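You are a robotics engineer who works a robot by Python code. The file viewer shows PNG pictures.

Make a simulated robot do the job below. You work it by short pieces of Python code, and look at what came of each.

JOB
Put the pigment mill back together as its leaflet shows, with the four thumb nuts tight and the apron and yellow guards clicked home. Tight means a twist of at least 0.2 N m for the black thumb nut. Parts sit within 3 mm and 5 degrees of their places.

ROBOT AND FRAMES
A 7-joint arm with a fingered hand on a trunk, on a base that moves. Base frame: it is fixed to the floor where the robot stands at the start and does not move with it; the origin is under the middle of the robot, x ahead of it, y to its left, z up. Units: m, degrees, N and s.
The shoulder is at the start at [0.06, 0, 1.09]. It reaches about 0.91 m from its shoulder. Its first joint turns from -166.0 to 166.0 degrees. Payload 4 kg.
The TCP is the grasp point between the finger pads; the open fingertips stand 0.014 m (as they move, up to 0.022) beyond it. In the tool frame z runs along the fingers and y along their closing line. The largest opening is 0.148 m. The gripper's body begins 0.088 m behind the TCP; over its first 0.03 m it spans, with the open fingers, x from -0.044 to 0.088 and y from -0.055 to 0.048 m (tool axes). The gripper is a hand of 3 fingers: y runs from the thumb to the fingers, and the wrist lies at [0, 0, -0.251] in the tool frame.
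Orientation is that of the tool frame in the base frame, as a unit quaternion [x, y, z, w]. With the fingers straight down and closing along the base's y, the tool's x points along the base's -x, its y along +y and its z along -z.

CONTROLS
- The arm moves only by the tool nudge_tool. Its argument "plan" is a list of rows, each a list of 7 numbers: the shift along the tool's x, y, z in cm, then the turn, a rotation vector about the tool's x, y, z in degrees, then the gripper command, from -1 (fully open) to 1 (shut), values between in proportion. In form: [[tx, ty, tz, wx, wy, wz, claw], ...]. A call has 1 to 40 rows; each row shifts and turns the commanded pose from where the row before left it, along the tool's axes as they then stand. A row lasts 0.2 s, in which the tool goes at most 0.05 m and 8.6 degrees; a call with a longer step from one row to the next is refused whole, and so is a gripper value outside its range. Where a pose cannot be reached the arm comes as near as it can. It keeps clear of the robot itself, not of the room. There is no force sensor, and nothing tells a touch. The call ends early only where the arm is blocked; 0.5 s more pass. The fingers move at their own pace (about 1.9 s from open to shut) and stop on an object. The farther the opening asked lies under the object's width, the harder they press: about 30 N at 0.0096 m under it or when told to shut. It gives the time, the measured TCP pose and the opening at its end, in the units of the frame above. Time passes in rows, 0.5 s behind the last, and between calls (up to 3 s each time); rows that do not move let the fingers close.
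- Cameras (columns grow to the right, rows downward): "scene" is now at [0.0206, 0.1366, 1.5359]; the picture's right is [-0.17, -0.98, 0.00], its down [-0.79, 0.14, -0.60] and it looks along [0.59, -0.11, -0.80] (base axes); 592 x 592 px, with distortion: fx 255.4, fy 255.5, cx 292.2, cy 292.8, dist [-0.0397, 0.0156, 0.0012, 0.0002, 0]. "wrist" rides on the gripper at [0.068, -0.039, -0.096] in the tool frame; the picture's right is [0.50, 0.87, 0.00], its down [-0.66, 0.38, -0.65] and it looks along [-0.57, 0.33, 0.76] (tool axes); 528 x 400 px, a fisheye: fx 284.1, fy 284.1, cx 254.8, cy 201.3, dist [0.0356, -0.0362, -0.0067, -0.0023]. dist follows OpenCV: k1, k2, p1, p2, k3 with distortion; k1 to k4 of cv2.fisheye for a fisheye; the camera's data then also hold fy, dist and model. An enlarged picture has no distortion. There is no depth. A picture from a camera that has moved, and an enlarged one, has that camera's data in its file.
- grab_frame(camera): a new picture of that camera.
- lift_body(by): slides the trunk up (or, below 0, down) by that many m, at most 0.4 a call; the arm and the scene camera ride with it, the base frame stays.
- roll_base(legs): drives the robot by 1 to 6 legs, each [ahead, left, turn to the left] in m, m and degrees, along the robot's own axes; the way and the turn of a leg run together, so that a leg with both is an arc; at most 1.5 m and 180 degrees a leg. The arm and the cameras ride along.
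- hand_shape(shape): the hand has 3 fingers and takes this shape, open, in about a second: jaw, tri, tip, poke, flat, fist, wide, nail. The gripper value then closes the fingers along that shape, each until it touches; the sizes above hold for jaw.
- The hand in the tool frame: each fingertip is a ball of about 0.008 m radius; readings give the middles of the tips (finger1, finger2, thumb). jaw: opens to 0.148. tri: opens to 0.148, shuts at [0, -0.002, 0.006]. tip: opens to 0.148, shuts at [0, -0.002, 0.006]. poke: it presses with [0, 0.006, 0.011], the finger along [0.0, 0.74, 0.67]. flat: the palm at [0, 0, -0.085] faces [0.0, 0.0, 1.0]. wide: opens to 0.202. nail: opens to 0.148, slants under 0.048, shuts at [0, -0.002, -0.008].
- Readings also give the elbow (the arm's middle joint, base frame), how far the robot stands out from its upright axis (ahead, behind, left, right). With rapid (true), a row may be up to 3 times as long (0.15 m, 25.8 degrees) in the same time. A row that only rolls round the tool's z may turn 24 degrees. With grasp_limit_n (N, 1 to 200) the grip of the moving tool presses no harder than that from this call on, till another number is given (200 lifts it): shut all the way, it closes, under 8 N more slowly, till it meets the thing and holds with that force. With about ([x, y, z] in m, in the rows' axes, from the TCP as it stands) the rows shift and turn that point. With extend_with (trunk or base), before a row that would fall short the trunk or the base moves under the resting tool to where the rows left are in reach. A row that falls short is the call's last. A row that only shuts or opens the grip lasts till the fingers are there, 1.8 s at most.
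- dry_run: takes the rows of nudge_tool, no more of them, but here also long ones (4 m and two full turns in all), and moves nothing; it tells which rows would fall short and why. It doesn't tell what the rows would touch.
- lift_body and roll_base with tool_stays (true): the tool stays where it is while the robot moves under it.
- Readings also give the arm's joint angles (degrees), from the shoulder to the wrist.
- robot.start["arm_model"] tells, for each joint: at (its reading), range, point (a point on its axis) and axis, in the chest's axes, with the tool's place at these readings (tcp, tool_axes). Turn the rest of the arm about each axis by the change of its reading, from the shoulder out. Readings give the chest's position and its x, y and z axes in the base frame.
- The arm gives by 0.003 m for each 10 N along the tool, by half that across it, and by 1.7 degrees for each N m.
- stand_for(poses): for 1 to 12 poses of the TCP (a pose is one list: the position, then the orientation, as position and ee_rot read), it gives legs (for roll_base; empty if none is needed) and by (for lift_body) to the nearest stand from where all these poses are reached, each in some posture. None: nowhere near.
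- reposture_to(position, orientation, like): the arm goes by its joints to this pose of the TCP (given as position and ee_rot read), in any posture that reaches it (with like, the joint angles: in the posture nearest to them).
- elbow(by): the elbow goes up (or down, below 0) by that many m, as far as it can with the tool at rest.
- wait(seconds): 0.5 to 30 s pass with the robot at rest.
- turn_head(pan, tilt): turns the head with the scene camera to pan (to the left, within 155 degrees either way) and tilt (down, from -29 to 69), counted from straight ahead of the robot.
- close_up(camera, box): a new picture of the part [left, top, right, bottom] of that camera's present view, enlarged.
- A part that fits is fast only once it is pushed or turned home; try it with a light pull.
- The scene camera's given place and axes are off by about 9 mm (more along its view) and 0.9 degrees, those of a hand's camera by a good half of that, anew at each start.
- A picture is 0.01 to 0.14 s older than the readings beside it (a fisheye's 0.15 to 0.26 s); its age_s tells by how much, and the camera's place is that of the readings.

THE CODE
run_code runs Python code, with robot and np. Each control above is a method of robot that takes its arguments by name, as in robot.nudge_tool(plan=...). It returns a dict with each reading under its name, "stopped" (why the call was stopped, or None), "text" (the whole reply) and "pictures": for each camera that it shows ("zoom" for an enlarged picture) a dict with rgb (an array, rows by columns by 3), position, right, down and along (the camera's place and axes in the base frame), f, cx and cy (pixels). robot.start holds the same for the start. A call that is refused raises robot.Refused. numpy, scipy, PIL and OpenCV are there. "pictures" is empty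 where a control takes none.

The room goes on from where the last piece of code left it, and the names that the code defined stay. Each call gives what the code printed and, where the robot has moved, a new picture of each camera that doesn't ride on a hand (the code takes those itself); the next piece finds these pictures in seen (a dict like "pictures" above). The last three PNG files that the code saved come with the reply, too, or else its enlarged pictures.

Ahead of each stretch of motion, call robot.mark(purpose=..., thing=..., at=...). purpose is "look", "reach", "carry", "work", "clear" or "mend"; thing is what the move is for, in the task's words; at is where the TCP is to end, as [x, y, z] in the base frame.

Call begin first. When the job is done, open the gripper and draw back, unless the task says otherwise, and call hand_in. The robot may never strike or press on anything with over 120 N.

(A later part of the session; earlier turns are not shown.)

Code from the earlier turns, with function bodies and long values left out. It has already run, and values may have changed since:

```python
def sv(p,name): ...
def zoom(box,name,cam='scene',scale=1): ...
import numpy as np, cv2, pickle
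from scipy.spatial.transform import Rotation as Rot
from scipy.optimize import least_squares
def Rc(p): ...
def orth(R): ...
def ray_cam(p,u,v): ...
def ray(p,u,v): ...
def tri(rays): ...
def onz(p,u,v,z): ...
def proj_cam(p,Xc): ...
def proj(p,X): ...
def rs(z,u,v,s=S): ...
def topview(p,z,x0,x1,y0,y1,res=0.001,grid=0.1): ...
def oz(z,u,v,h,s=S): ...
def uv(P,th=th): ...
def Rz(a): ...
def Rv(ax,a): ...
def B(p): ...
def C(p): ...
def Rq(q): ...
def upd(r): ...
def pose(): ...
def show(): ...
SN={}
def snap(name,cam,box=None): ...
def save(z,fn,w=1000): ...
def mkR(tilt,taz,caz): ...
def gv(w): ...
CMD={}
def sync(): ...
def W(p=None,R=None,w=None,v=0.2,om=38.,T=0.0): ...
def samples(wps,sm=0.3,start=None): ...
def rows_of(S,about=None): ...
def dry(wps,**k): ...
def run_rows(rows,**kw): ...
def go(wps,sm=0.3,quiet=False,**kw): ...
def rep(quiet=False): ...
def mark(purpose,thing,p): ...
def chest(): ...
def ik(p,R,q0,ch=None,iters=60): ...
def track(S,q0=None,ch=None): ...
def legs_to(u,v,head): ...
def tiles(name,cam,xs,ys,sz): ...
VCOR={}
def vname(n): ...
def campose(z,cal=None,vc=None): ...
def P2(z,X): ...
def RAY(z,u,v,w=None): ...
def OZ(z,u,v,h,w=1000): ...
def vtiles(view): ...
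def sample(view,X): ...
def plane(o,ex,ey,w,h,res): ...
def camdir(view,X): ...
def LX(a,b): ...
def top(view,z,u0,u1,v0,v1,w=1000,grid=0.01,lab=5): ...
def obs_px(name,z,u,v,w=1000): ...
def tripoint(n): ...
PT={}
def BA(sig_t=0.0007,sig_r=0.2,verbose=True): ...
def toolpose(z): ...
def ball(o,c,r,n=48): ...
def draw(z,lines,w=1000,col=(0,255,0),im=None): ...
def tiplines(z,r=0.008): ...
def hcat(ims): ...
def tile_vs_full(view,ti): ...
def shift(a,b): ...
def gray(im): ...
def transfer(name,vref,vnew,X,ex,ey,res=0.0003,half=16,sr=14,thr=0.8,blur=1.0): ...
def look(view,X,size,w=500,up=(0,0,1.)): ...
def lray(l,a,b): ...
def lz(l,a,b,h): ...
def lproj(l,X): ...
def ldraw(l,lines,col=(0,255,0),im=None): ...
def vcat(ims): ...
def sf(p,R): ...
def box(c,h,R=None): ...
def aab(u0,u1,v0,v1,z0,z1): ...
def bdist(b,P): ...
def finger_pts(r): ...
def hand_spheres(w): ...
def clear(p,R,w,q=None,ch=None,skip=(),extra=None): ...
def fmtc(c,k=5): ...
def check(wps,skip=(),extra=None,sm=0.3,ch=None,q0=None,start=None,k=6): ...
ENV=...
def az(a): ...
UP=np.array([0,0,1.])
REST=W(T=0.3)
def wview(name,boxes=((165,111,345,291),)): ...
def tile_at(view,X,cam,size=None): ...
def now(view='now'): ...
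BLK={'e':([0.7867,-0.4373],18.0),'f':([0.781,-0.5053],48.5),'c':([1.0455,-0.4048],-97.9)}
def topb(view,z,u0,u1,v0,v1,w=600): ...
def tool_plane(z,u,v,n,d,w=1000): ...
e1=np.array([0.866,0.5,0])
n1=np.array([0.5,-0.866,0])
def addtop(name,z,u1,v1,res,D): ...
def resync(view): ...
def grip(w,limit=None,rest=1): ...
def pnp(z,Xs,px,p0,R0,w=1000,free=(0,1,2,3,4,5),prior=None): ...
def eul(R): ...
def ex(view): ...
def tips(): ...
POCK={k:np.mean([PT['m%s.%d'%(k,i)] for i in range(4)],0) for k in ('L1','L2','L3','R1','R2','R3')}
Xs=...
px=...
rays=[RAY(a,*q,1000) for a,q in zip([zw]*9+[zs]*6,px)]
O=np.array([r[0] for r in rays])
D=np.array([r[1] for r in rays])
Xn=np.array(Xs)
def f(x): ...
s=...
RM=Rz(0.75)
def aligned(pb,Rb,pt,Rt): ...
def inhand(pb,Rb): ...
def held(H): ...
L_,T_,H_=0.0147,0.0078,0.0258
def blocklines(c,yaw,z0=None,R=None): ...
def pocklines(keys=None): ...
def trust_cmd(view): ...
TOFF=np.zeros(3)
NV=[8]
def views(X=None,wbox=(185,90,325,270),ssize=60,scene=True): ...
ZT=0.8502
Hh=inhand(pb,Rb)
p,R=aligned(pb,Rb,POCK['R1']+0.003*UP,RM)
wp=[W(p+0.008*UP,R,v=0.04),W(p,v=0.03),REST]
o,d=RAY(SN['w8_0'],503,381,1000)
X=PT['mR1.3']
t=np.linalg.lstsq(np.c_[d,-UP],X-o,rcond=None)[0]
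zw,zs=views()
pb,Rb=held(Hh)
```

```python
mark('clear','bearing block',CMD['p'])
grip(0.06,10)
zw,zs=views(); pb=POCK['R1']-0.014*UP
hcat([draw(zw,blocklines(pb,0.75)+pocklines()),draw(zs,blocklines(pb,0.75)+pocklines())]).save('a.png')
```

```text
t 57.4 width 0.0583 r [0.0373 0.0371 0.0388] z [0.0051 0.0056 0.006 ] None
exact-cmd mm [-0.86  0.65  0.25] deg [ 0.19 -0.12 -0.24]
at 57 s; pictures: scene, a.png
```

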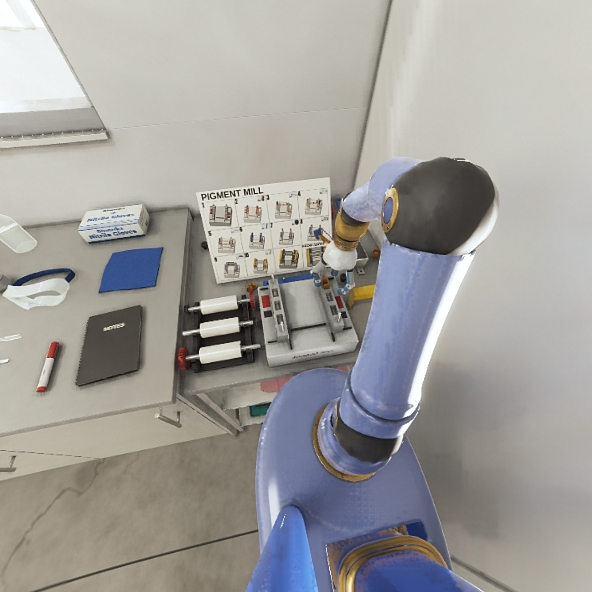

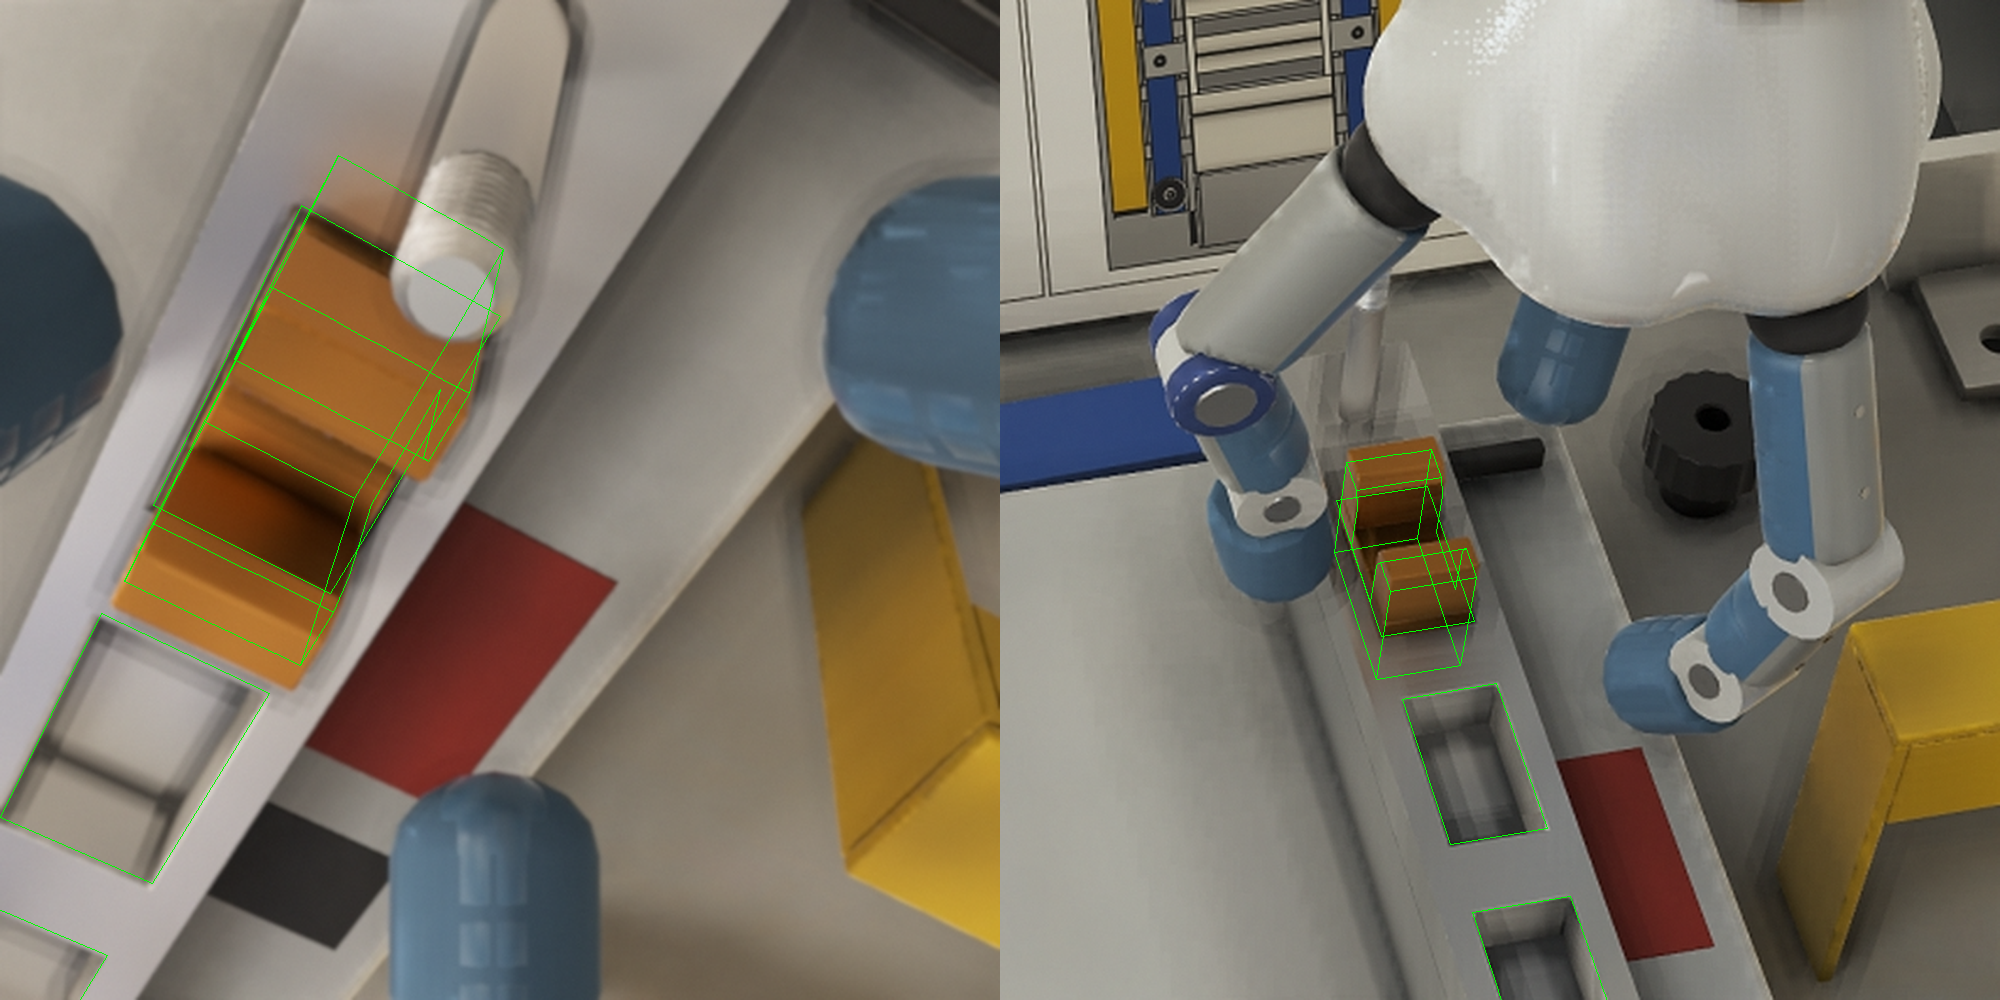

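```python
def depth(z,c,X):
    o,d=RAY(z,*c,1000); t=np.linalg.lstsq(np.c_[d,-UP],X-o,rcond=None)[0]; return round(-t[1],4), np.round(1000*np.linalg.norm(o+d*t[0]-X-t[1]*UP),2)
print(depth(zw,(172,803),PT['mR2.3']),depth(zw,(50,752),PT['mR2.2']),depth(SN['w8_0'],(215,850),PT['mR3.3']),depth(SN['w8_0'],(130,817),PT['mR3.2']))
l=look('s3',PT['mrL.2']-0.015*UP+np.array([0,-0.014,0]),0.06,w=600); l2=look('s0',PT['mrR.2']-0.015*UP+np.array([0,-0.014,0]),0.06,w=600)
l3=look(vname(zs['name']),POCK['R2'],0.06,w=600)
hcat([ldraw(l,[PT['mrL.2']-k*UP for k in (0,0.012,0.015,0.037)]),ldraw(l2,[PT['mrR.2']-k*UP for k in (0,0.012,0.015,0.037)]),ldraw(l3,[PT['mR2.1']-k*UP for k in (0,0.012,0.015)])]).save('a.png')
pb,Rb=pnp([zw]*3+[zs]*4,[(-L_,T_,H_),(-L_,-T_,H_),(.0082,-T_,H_),(L_,T_,H_),(L_,-T_,H_),(-L_,-T_,H_),(-L_,T_,H_)],[(112,604),(293,691),(427,480),(350,450),(434,437),(481,565),(393,579)],POCK['R1']-0.012*UP,RM); print(pb-POCK['R1'],eul(Rb))
```

```text
(np.float64(0.0118), np.float64(1.07)) (np.float64(0.0111), np.float64(1.42)) (np.float64(0.0116), np.float64(1.81)) (np.float64(0.0102), np.float64(1.58))
pnp res mm [0.2  0.17 0.22 0.14 0.11 0.24 0.13]
[ 0.     -0.0001 -0.0108] [0.19 0.41 0.66]
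at 57 s; pictures: a.png
```

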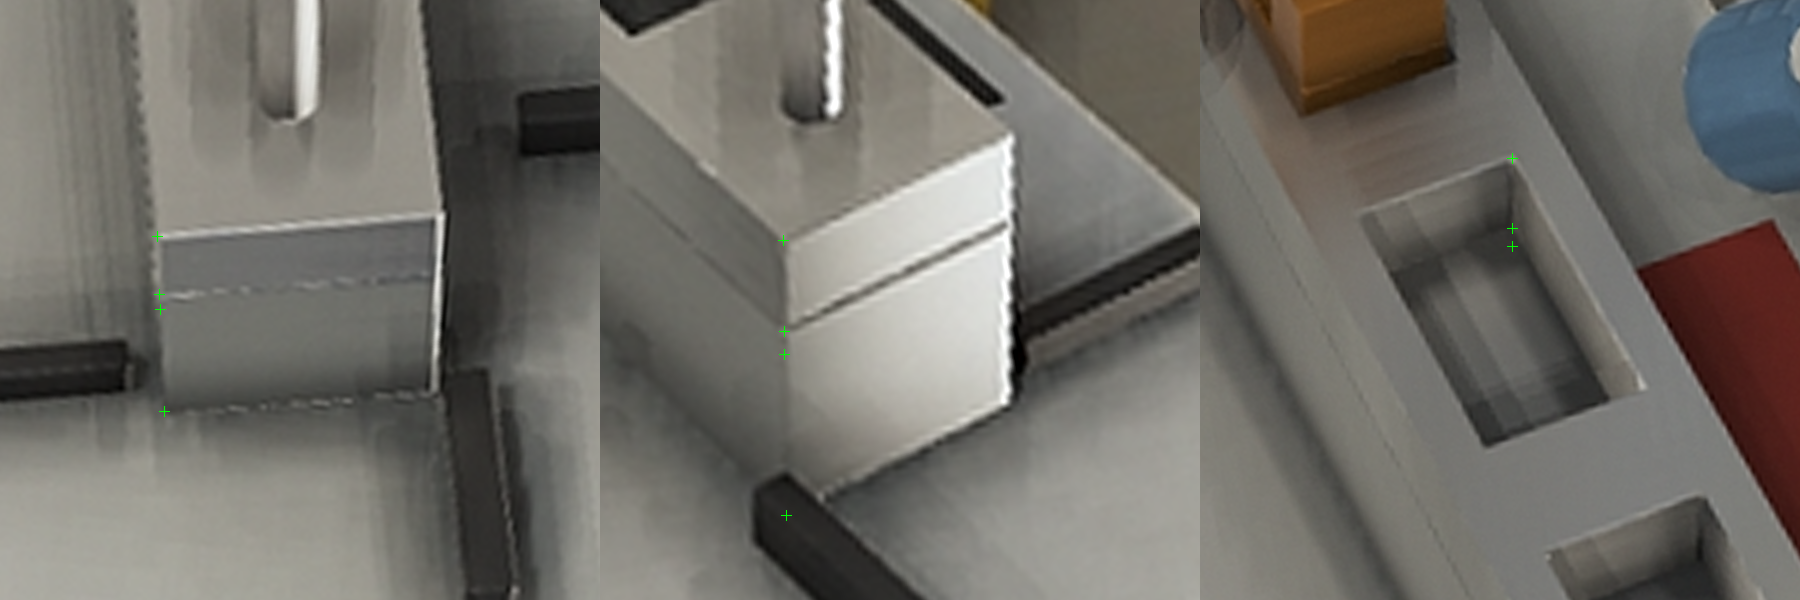

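```python
LC={v:look(v,[1.29,-0.55,0.92],0.25,w=450) for v in ('s0','s3','w0','w3')}
X0=np.array([1.29,-0.55,0])
hcat([ldraw(l,[np.array([[1.29,vv,0.87],[1.29,vv,1.0]]) for vv in (-0.54,-0.56,-0.58)]+[np.array([1.285,-0.539,ZT])]) for l in LC.values()]).save('a.png')
hcat([l['im'] for l in LC.values()]).save('b.png')
save(look('s0',[0.6,-0.55,0.05],0.3,w=800)['im'],'c.png')
```

```text
at 57 s; pictures: a.png, b.png, c.png
```

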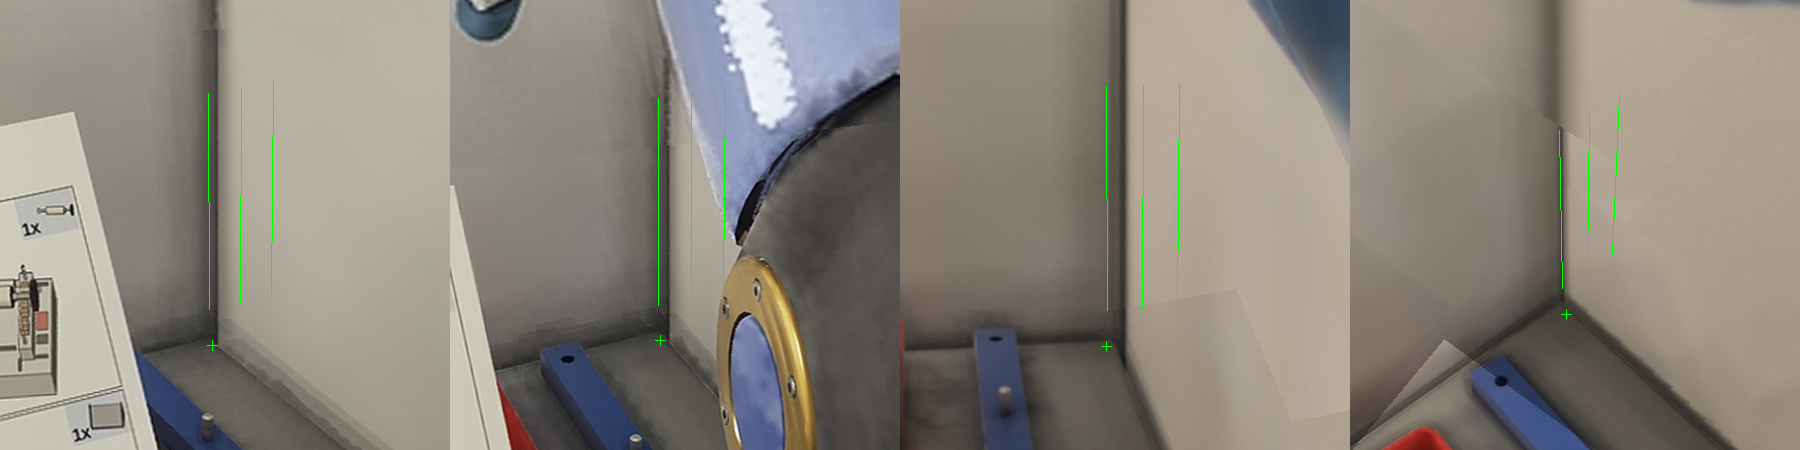

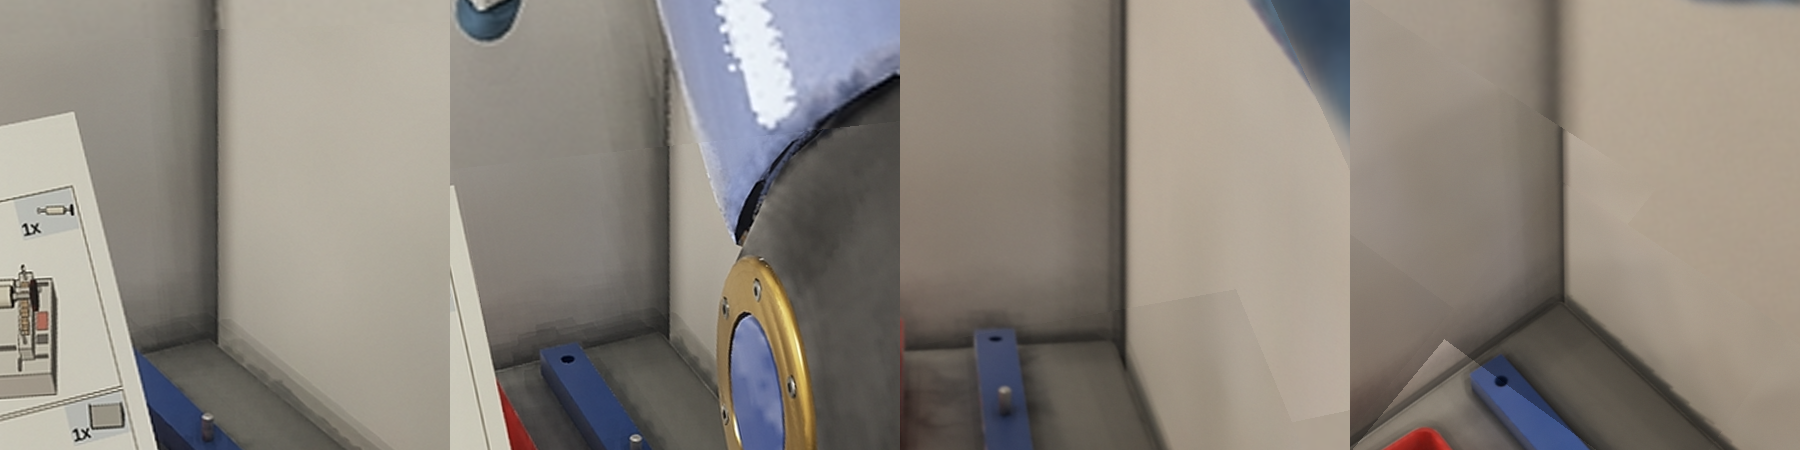

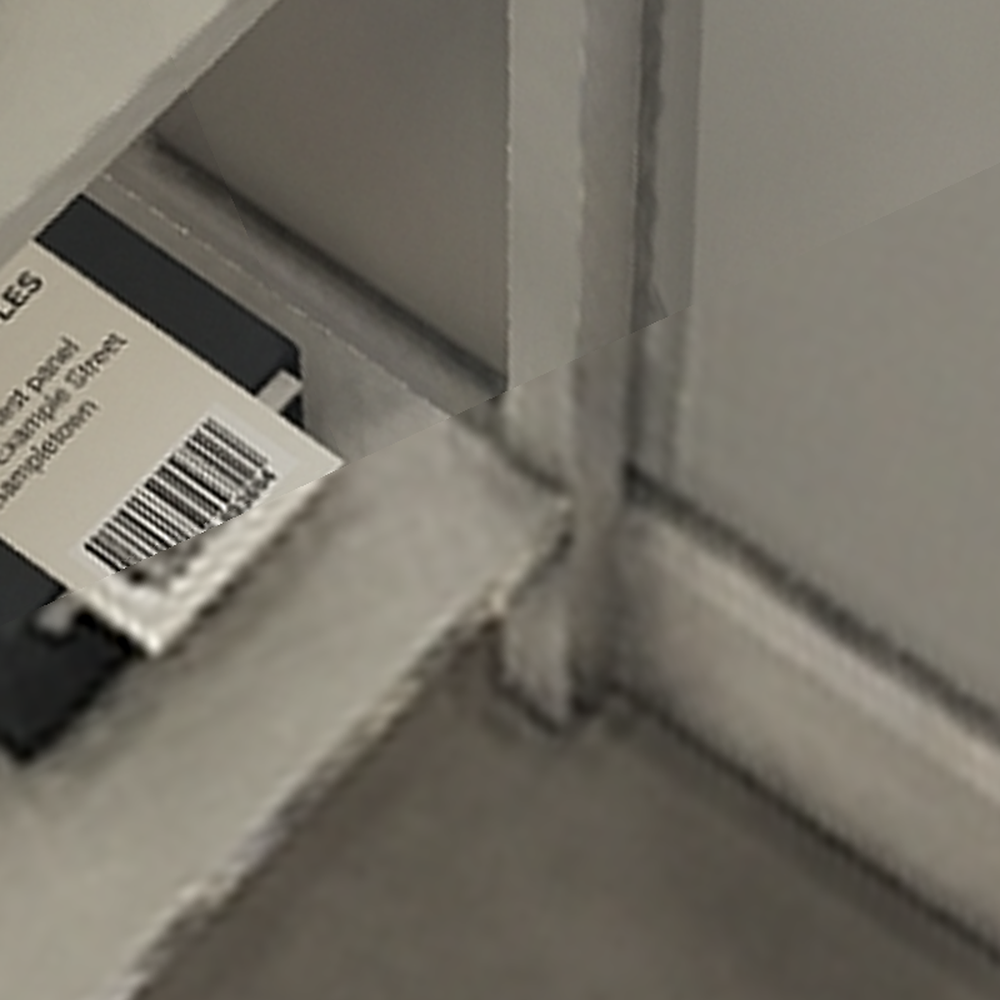

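```python
hcat([draw(SN[v],[],w=800) for v in ('w6','w8')]).save('a.png')
LG={v:look(v,[0.71,-0.44,0.9],0.26,w=800) for v in ('s0','s4','w0','w1')}
vcat([hcat([LG['s0']['im'],LG['s4']['im']]),hcat([LG['w0']['im'],LG['w1']['im']])]).save('b.png')
LH={v:look(v,[0.92,-0.435,0.88],0.2,w=800) for v in ('s0','s4','w0','w1')}
vcat([hcat([LH['s0']['im'],LH['s4']['im']]),hcat([LH['w0']['im'],LH['w1']['im']])]).save('c.png')
```

```text
at 57 s; pictures: a.png, b.png, c.png
```

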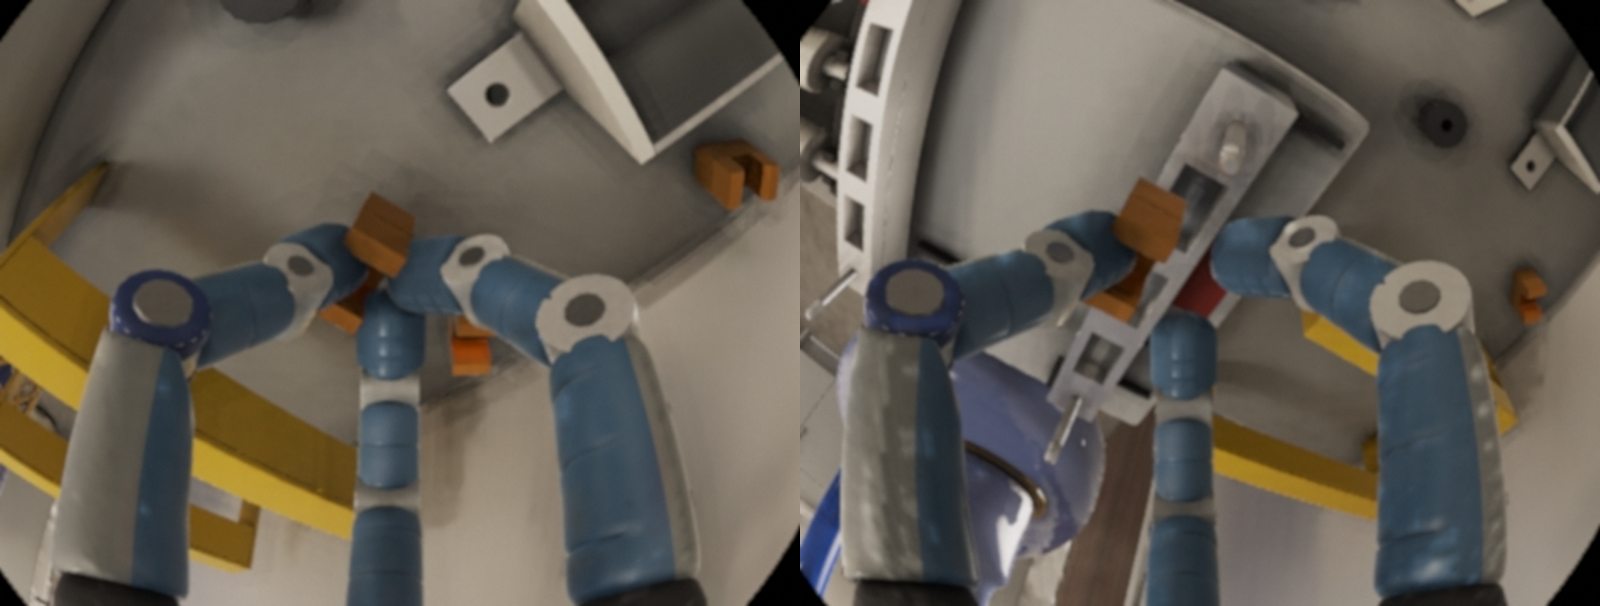

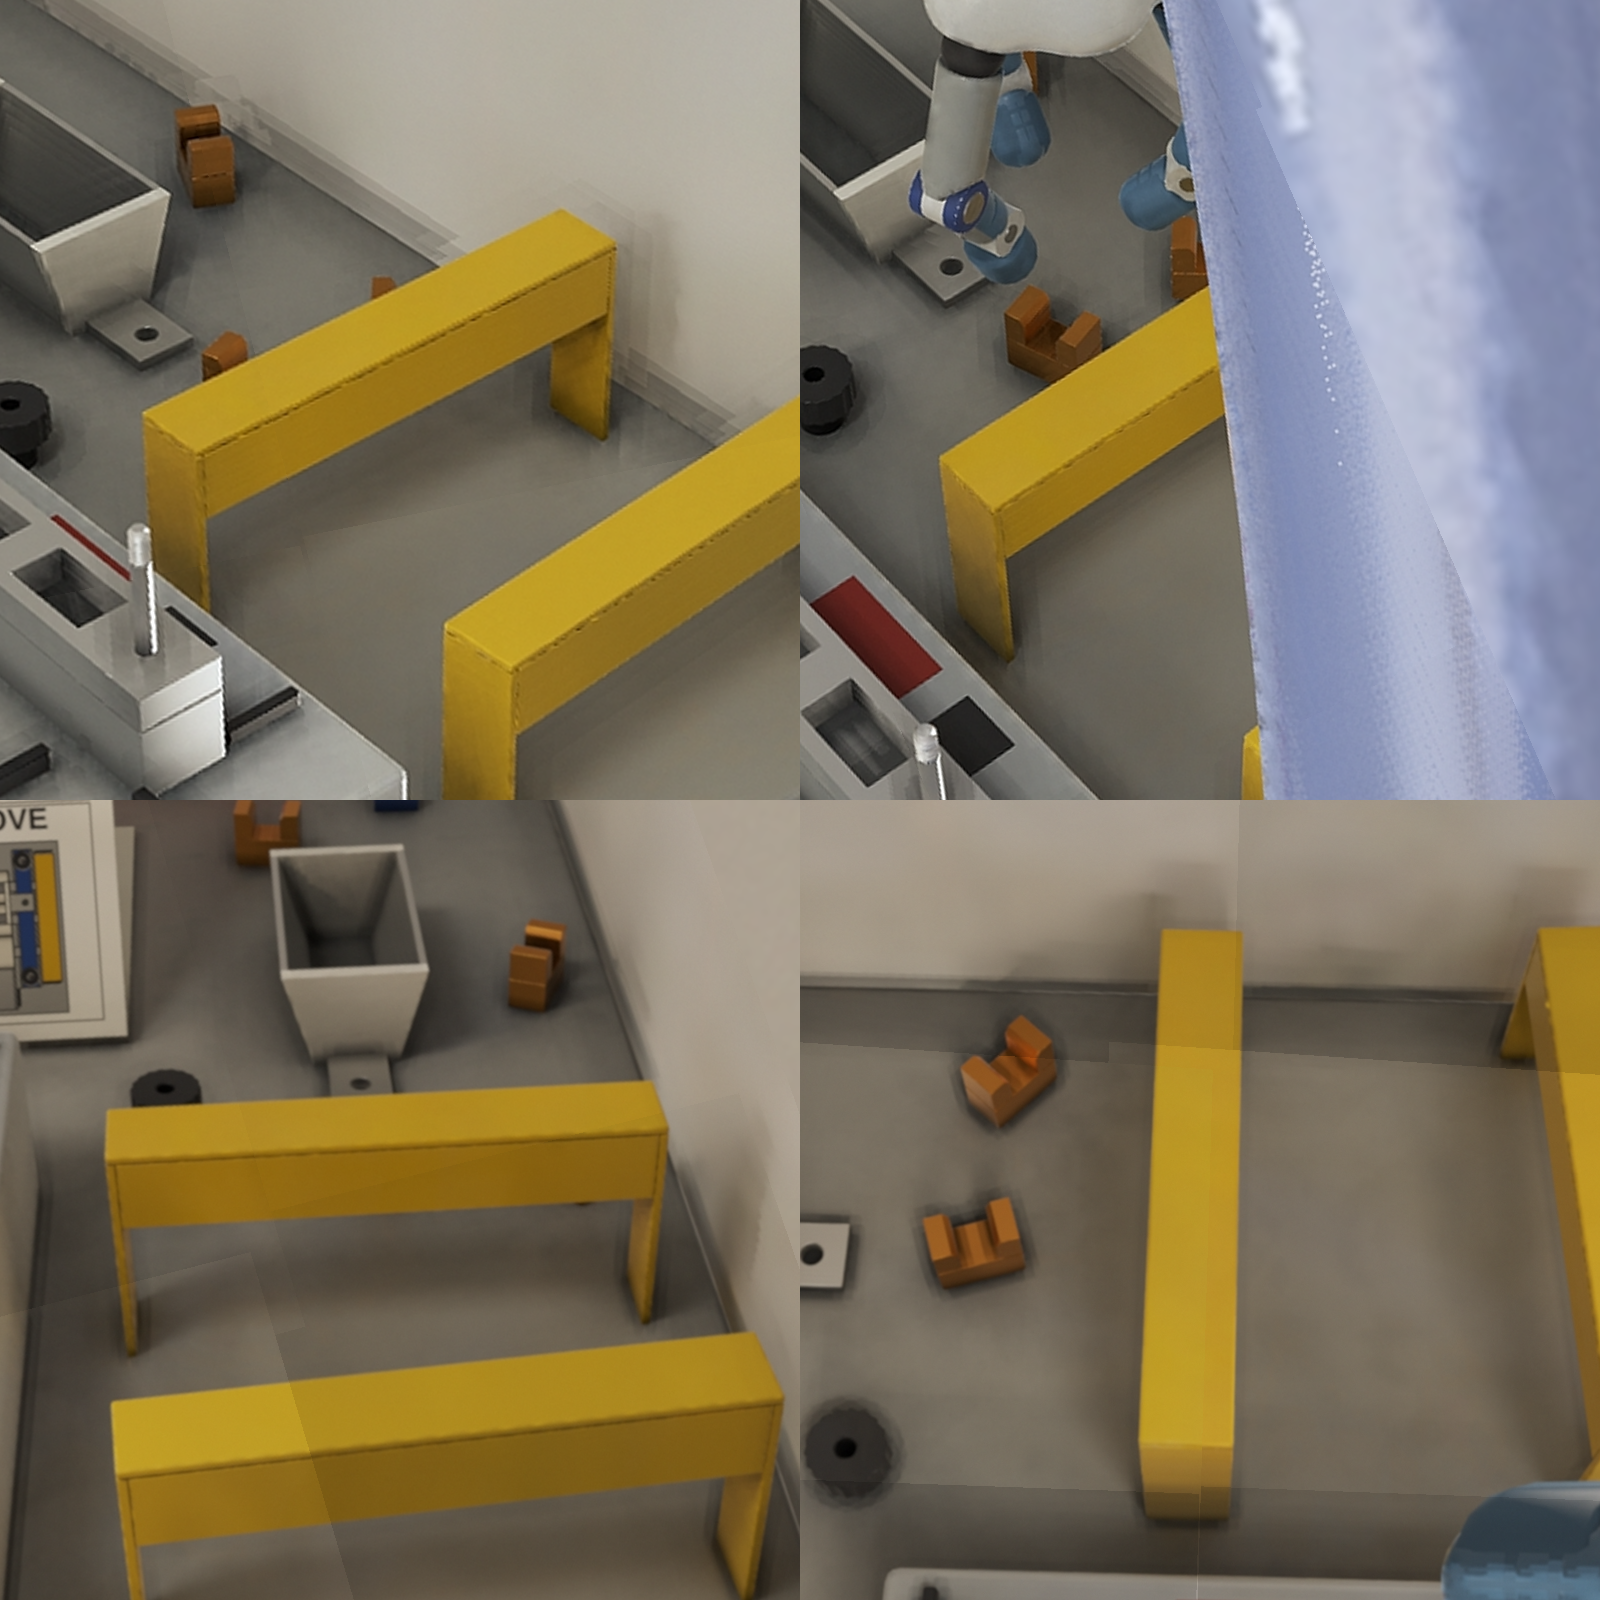

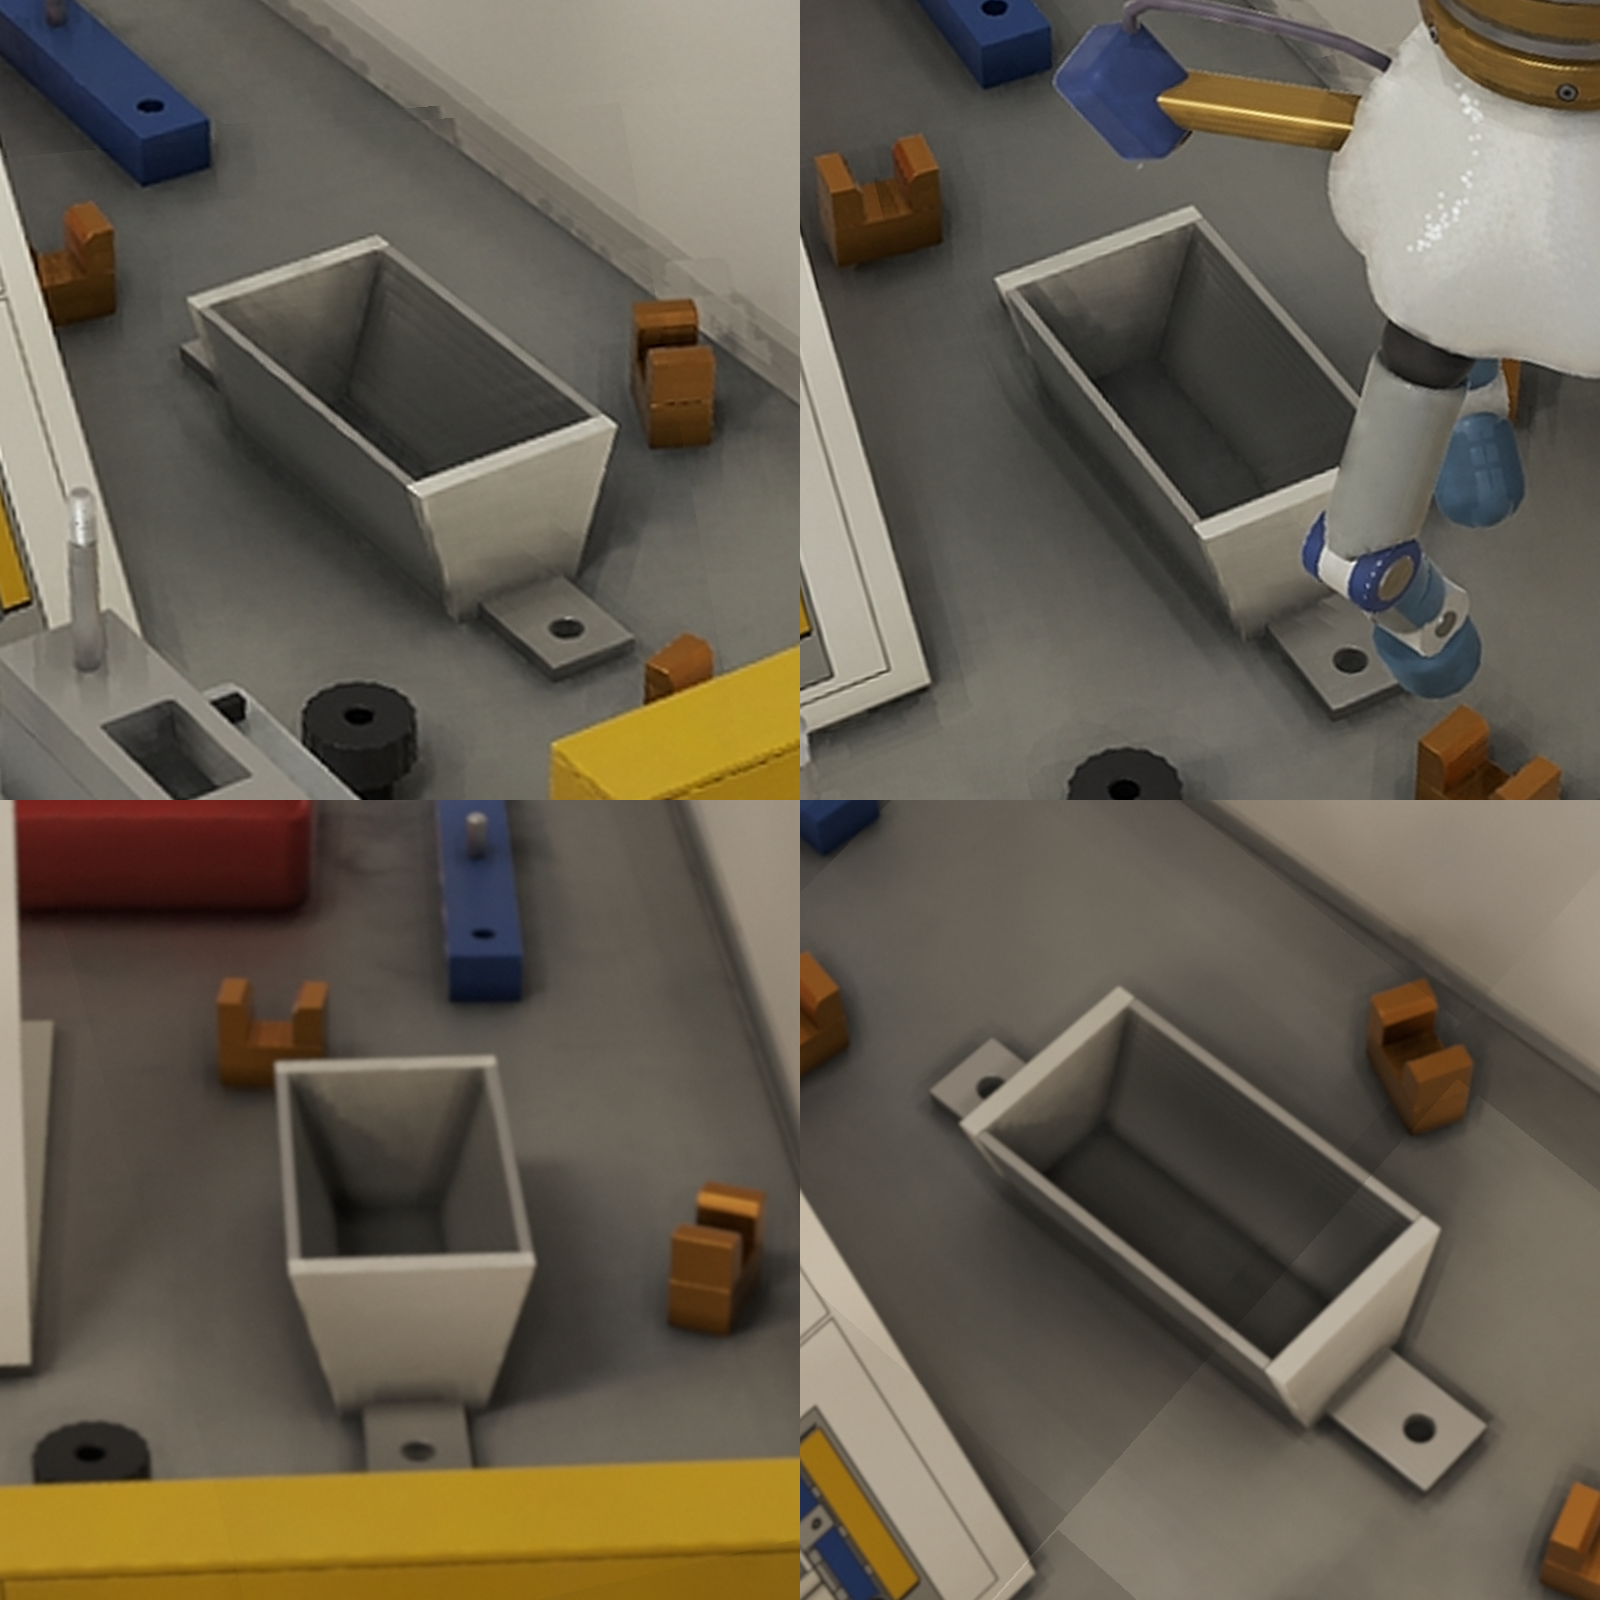

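```python
def tl(Ls,D,pr=True):
    out={}
    for n,d in D.items():
        X,e=tri([lray(Ls[v],*c) for v,c in d.items()]); out[n]=X
        if pr: print(n,X,np.round(np.array(e)*1000,1))
    return out
G2=tl(LG,dict(tFL={'s0':(144,413),'s4':(140,460),'w0':(107,310),'w1':(340,643)},tNL={'s0':(202,456),'s4':(198,512),'w0':(106,362),'w1':(433,646)},tFR={'s0':(561,209),'w0':(654,281),'w1':(363,129)},tNR={'s0':(617,246),'w0':(668,331),'w1':(442,132)},bNL={'s4':(211,662),'w0':(130,557),'w1':(428,718)},bNR={'s0':(604,440),'w0':(649,522)},skirt={'s0':(209,517),'s4':(207,557),'w0':(124,428)}))
HP=tl(LH,dict(tFL={'s0':(187,298),'s4':(195,278),'w0':(275,264),'w1':(161,323)},tFR={'s0':(378,236),'s4':(393,206),'w0':(495,256),'w1':(321,186)},tNL={'s0':(423,497),'s4':(403,540),'w0':(291,474),'w1':(486,597)},tNR={'s0':(617,426),'w0':(536,464),'w1':(640,427)},bNL={'s0':(457,620),'s4':(443,640),'w0':(339,612),'w1':(508,628)},hole={'s0':(567,628),'s4':(551,660),'w0':(418,649),'w1':(620,629)},caphole={'s0':(150,106),'s4':(194,7),'w0':(483,133)},capNL={'s0':(140,145),'s4':(182,45),'w0':(449,156)},capNLb={'s0':(142,185),'s4':(184,87),'w0':(451,201)},capNR={'s0':(209,120),'w0':(521,154)}))
for nm,z,pts in (('w6',SN['w6'],((162,302),(301,265))),('w8',SN['w8'],((114,291),(258,252)))):
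    print(nm,'thumb',[tool_plane(z,u,v,[1,0,0],0.0105,800) for u,v in pts])
for nm,z,pts in (('w6',SN['w6'],((584,310),(471,257))),('w8',SN['w8'],((619,297),(501,237)))):
    X=[tool_plane(z,u,v,n1,0.0105,800) for u,v in pts]; print(nm,'f1',[(round(x@e1,4),round(x[2],4)) for x in X])
```

```text
tFL [ 0.7232 -0.3478  0.9313] [0.3 0.6 0.3 0.4]
tNL [ 0.6962 -0.3489  0.9304] [0.9 0.6 0.7 0.9]
tFR [ 0.7256 -0.5237  0.9312] [0.2 0.4 0.2]
tNR [ 0.6992 -0.524   0.9299] [0.6 0.5 0.3]
bNL [ 0.697  -0.349   0.8498] [0.4 0.1 0.4]
bNR [ 0.701  -0.5241  0.8486] [0.6 0.6]
skirt [ 0.6966 -0.3517  0.9048] [0.2 0.2 0.2]
tFL [ 0.9738 -0.4052  0.8916] [0.2 0.1 0.4 0.2]
tFR [ 0.9743 -0.4628  0.8917] [0.2 0.  0.2 0.1]
tNL [ 0.8641 -0.4056  0.8928] [0.4 1.  1.1 1.7]
tNR [ 0.8675 -0.4643  0.8913] [0.4 0.3 0.1]
bNL [ 0.8664 -0.4175  0.8518] [0.4 0.3 0.6 0.1]
hole [ 0.8451 -0.4353  0.8552] [0.2 0.2 0.3 0.3]
caphole [ 1.105  -0.4693  0.8661] [0.2 0.2 0.3]
capNL [ 1.0918 -0.4585  0.8646] [1.3 0.8 0.7]
capNLb [ 1.0923 -0.459   0.8499] [0.3 0.2 0.2]
capNR [ 1.09   -0.4796  0.8659] [0.3 0.3]
w6 thumb [array([ 0.0105, -0.0473, -0.0406]), array([ 0.0105, -0.026 , -0.016 ])]
w8 thumb [array([ 0.0105, -0.0554, -0.0426]), array([ 0.0105, -0.0355, -0.0178])]
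w6 f1 [(np.float64(0.0438), np.float64(-0.0411)), (np.float64(0.0278), np.float64(-0.0147))]
w8 f1 [(np.float64(0.0499), np.float64(-0.0416)), (np.float64(0.0353), np.float64(-0.0125))]
at 57 s; pictures: none, as the robot has not moved
```

```python
FING=[[(0.033,-0.092,0.011),(0.043,-0.040,0.011),(0.025,-0.013,0.0105),(0.008,0.006,0.008)],
      [(0.033,-0.092,0.011),(0.050,-0.042,0.011),(0.034,-0.013,0.0105),(0.018,0.006,0.008)],
      [(0.033,-0.092,0.011),(0.056,-0.044,0.011),(0.041,-0.015,0.0105),(0.028,0.006,0.008)],
      [(0.033,-0.092,0.011),(0.066,-0.0495,0.011),(0.077,-0.0195,0.0105),(0.082,0.006,0.008)]]
ENV.update(table=aab(0.525,1.29,-0.55,0.175,0.82,ZT),wallR=box([0.9,-0.6557,1.2],[1.5,0.1,1.2],RM),guard2=box([0.711,-0.436,0.8905],[0.014,0.0885,0.0405],Rz(0.9)),
 hopper=aab(0.866,0.9745,-0.464,-0.405,0.872,0.892),hopperlow=aab(0.866,0.9745,-0.458,-0.411,ZT,0.872),mill=box([0.678,-0.189,0.885],[0.123,0.124,0.035],RM),
 railL=box([0.688,-0.1143,0.9385],[0.095,0.0142,0.0184],RM),railR=box([0.690,-0.2646,0.9385],[0.095,0.0142,0.0184],RM),
 nutR=box([0.820,-0.3605,0.862],[0.013,0.013,0.012]),capF=box([1.185,-0.4715,0.858],[0.094,0.011,0.008],Rz(-1.3)),capA=box([0.846,-0.176,0.858],[0.011,0.094,0.008],Rz(2.3)))
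for k in [k for k in ENV if k.startswith('stud')]: del ENV[k]
STUD={'R1':PT['studR1'].copy(),'L3':PT['studL3'].copy()}; STUD['L1']=STUD['R1']+RM@[0,0.1502,0]; STUD['R3']=STUD['L3']-RM@[0,0.1502,0]
for k,X in STUD.items(): ENV['stud'+k]=box([X[0],X[1],0.978],[0.003,0.003,0.021])
ENV['blkR1']=box(POCK['R1']+0.0075*UP,[0.015,0.008,0.0075],RM)
print(STUD)
def bgrasp(c,yaw,kind,saz,which,tilt,taz,h=0.012):
    """hand pose for a block: single finger at azimuth saz; which = 0 thumb, 1 finger1, 2 finger2"""
    caz=saz-(60,-60,180)[which]; R=mkR(tilt,taz,caz); a=np.radians((-90,30,150)[which]); ds=R@np.array([np.cos(a),np.sin(a),0])
    r=0.020 if kind=='B' else 0.0165; half=(T_ if kind=='B' else L_)+0.0063
    ballp=np.r_[c,ZT+h]+half*az(saz)
    p=ballp-r*ds-R[:,2]*0.005
    hs=[(p+R@np.array([r*np.cos(b),r*np.sin(b),0.005]))[2]-ZT for b in np.radians([-90,30,150])]
    return p,R,np.array(hs)
def search(name,ch=None,kinds='BA',tilts=(0,5,10,15,20,25),n=8,w=0.034,skip=('table',)):
    c,yaw=BLK[name]; out=[]
    for kind in kinds:
        for saz in (yaw+(90 if kind=='B' else 0),yaw+(270 if kind=='B' else 180)):
            for which in range(3):
                for tilt in tilts:
                    for taz in (range(0,360,15) if tilt else [0]):
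                        p,R,hs=bgrasp(c,yaw,kind,saz,which,tilt,taz); lo=hs.min()
                        if lo<0.0095: p=p+(0.0095-lo)*UP; hs=hs+0.0095-lo
                        if kind=='B' and hs[(2,0,1)[which] if False else (0,1,2)[which]]>0.0135: continue
                        cl=clear(p,R,w,skip=skip); m=min(d for d,a in cl.values())
                        out.append((min(m,0.012)-tilt*0.0002,m,kind,saz%360,which,tilt,taz,hs.round(4),p,R,cl))
    out.sort(key=lambda x:-x[0]); k=0; seen_=set()
    for o in out:
        key=o[2:5]
        if key in seen_: continue
        seen_.add(key); print(o[2:8],'caz',(o[3]-(60,-60,180)[o[4]])%360,fmtc(o[10],3)); k+=1
        if k>=n: break
    return out
o=search('f'); print(); o=search('d')
```

```text
{'R1': array([ 0.7689, -0.2633,  0.9987]), 'L3': array([ 0.6069, -0.1152,  0.9989]), 'L1': array([ 0.7669, -0.1131,  0.9987]), 'R3': array([ 0.6088, -0.2654,  0.9989])}
('A', 228.5, 0, 20, 240, array([0.0188, 0.0095, 0.0114])) caz 168.5 wallR 14(th), guard2 16(th), hopper 41(f2)
('A', 228.5, 2, 20, 240, array([0.0095, 0.0114, 0.0188])) caz 48.5 wallR 14(f2), guard2 16(f2), hopper 28(cam)
('B', 318.5, 1, 25, 195, array([0.0129, 0.012 , 0.0251])) caz 18.5 wallR 13(f1), guard2 14(f2), hopper 17(cam)
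('B', 318.5, 2, 25, 195, array([0.0251, 0.0129, 0.012 ])) caz 138.5 wallR 13(f2), guard2 14(th), hoptab 34(f1)
('A', 48.5, 0, 25, 225, array([0.012 , 0.0221, 0.0228])) caz 348.5 wallR 10(f1), guard2 12(f2), hoptab 16(th)
('A', 48.5, 1, 25, 225, array([0.0228, 0.012 , 0.0221])) caz 108.5 wallR 10(f2), guard2 12(th), hoptab 16(f1)
('A', 48.5, 2, 25, 225, array([0.0221, 0.0228, 0.012 ])) caz 228.5 wallR 10(th), guard2 12(f1), hoptab 16(f2)
('B', 138.5, 0, 25, 255, array([0.012 , 0.0111, 0.0242])) caz 78.5 wallR 9(f2), guard2 13(th), hopper 16(f1)

('A', 155.5, 0, 25, 300, array([0.012, 0.017, 0.024])) caz 95.5 hopper -1(f1), wallR 1(f2), hopperlow 16(f1)
('A', 155.5, 1, 25, 300, array([0.024, 0.012, 0.017])) caz 215.5 hopper -1(f2), wallR 1(th), hopperlow 16(f2)
('A', 155.5, 2, 25, 300, array([0.017, 0.024, 0.012])) caz 335.5 hopper -1(th), wallR 1(f1), hopperlow 16(th)
('A', 335.5, 1, 5, 210, array([0.0122, 0.012 , 0.0143])) caz 35.5 hopper -5(th), wallR -3(palm), hopperlow 10(th)
('A', 335.5, 2, 5, 210, array([0.0143, 0.0122, 0.012 ])) caz 155.5 hopper -5(f1), wallR -3(palm), hopperlow 10(f1)
('B', 65.5, 0, 20, 315, array([0.012 , 0.0211, 0.01  ])) caz 5.5 hopper -6(th), wallR -5(f1), hopperlow 10(th)
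('B', 65.5, 1, 20, 315, array([0.01  , 0.012 , 0.0211])) caz 125.5 hopper -6(f1), wallR -5(f2), hopperlow 10(f1)
('B', 245.5, 0, 5, 270, array([0.0125, 0.0095, 0.0108])) caz 185.5 wallR -9(th), hopper -6(f1), hopperlow 8(f1)
at 57 s; pictures: none, as the robot has not moved
```

```python
def pgrasp(c,saz,which,tilt,taz,h=0.0195):
    caz=saz-(60,-60,180)[which]; R=mkR(tilt,taz,caz)
    p=np.r_[c,ZT+h]+0.008*az(saz)-R[:,2]*0.0045
    hs=[(p+R@np.array([0.013*np.cos(b),0.013*np.sin(b),0.0045]))[2]-ZT for b in np.radians([-90,30,150])]
    return p,R,np.array(hs)
def searchP(name,tilts=(0,4,7,10,13,16,20,25),w=0.026,skip=('table',),h=0.0195,cap=0.008):
    c,yaw=BLK[name]
    for saz in (yaw,yaw+180):
        for which in range(3):
            best=None
            for tilt in tilts:
                for taz in (range(0,360,10) if tilt else [0]):
                    p,R,hs=pgrasp(c,saz,which,tilt,taz,h); cl=clear(p,R,w,skip=skip); m=min(d for d,a in cl.values()); sc=min(m,cap)-tilt*0.0001
                    if best is None or sc>best[0]: best=(sc,tilt,taz,hs.round(4),cl)
            print(saz%360,which,'caz',(saz-(60,-60,180)[which])%360,best[1:4],fmtc(best[4],3))
BLK['f']=([0.7815,-0.5058],48.5); BLK['d']=([0.9152,-0.5146],-24.5)
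searchP('f'); print(); searchP('d',h=0.021)
top('w4',0.8762,0.76,0.805,-0.53,-0.485,w=600,grid=0.005,lab=1).save('a.png')
hcat([top(v,0.8762,0.76,0.805,-0.53,-0.485,w=600,grid=0.005,lab=1) for v in ('w1','w7','w6')]).save('a.png')
```

```text
48.5 0 caz 348.5 (16, 230, array([0.0159, 0.0214, 0.0212])) wallR 8(f1), guard2 8(f2), hoptab 23(th)
48.5 1 caz 108.5 (16, 230, array([0.0212, 0.0159, 0.0214])) wallR 8(f2), guard2 8(th), hoptab 23(f1)
48.5 2 caz 228.5 (20, 240, array([0.0224, 0.0209, 0.0151])) guard2 8(f1), wallR 11(cam), hoptab 21(f2)
228.5 0 caz 168.5 (13, 270, array([0.0217, 0.0167, 0.0201])) wallR 8(th), guard2 10(th), hopper 56(f2)
228.5 1 caz 288.5 (25, 270, array([0.0206, 0.0236, 0.0143])) wallR -2(cam), guard2 5(f1), hopper 48(th)
228.5 2 caz 48.5 (13, 270, array([0.0167, 0.0201, 0.0217])) wallR 8(f2), guard2 10(f2), hopper 56(f1)

335.5 0 caz 275.5 (25, 260, array([0.0224, 0.0249, 0.0157])) hopper -15(f2), wallR -14(cam), hopperlow 2(f2)
335.5 1 caz 35.5 (10, 210, array([0.0201, 0.0197, 0.0232])) hopper 0(th), wallR 0(palm), hopperlow 16(th)
335.5 2 caz 155.5 (10, 210, array([0.0232, 0.0201, 0.0197])) hopper 0(f1), wallR 0(palm), hopperlow 16(f1)
155.5 0 caz 95.5 (25, 300, array([0.0165, 0.0205, 0.026 ])) hopper 2(f1), wallR 3(f2), hopperlow 19(th)
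155.5 1 caz 215.5 (25, 300, array([0.026 , 0.0165, 0.0205])) hopper 2(f2), wallR 3(th), hopperlow 19(f1)
155.5 2 caz 335.5 (25, 300, array([0.0205, 0.026 , 0.0165])) hopper 2(th), wallR 3(f1), hopperlow 19(f2)
at 57 s; pictures: a.png
```

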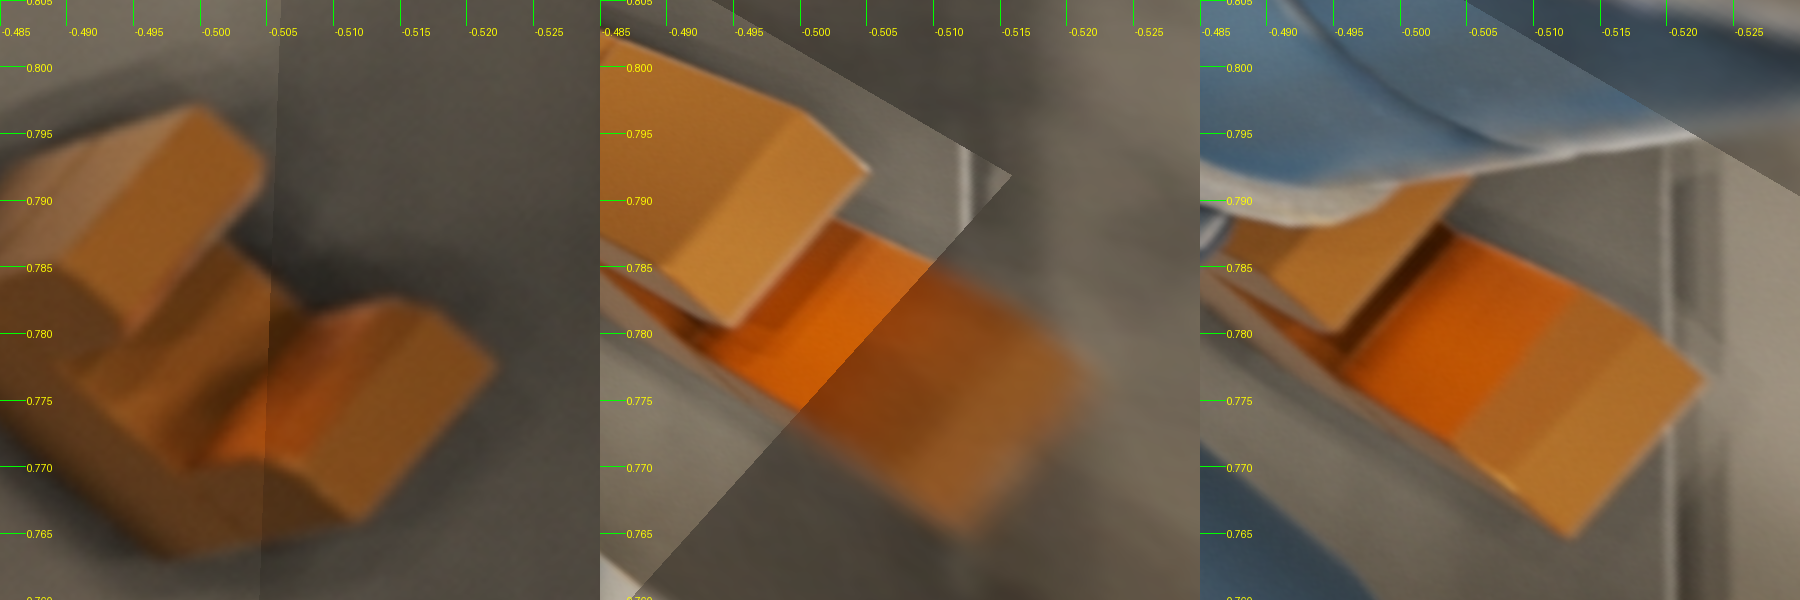

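```python
BLK['f']=([0.7815,-0.506],48.5)
pf,Rf,hs=pgrasp(BLK['f'][0],228.5,2,13,270); print(pf,hs)
mark('reach','bearing block',pf)
wp=[W(CMD['p']+0.065*UP,v=0.15),W([0.765,-0.42,1.03],mkR(10,280,42),0.04),W(pf+np.array([0,0.006,0.09]),Rf,0.026),W(pf+np.array([0,0.001,0.025]),v=0.1),REST]
check(wp,skip=('table',)); go(wp)
zw,zs=views()
hcat([draw(zw,blocklines(*BLK['f'])+tiplines(zw)),draw(zs,blocklines(*BLK['f']))]).save('a.png')
```

```text
[ 0.7762 -0.511   0.8741] [0.0167 0.0201 0.0217]
15 rows; ik err 0.0 mm q end [ 28.  37.  -1.  96. -17.  42.  55.] | railR 4(th@0), blkR1 5(th@0), wallR 9(f2@14), guard2 13(f2@14), studR1 25(f1@0), mill 33(f2@0)
err mm [-0.6397 -0.184  -1.3847] deg [ 0.2361 -0.2314 -0.2223]
t 60.5 stopped None p [ 0.7756 -0.5102  0.8977] z [ 0.0031 -0.2209 -0.9753] y [ 0.3129 -0.9261  0.2108] w 0.0257 jaw
  q [27.7, 36.7, -0.6, 96.6, -16.4, 41.6, 55.1] elbow [ 0.546  -0.3317  1.3358] tips [[0.0176, 0.0101, 0.0057], [-0.0171, 0.0105, 0.0056], [-0.001, -0.0208, 0.0058]]
exact-cmd mm [ 0.65 -0.   -0.78] deg [ 0.24 -0.16 -0.15]
at 61 s; pictures: scene, a.png
```

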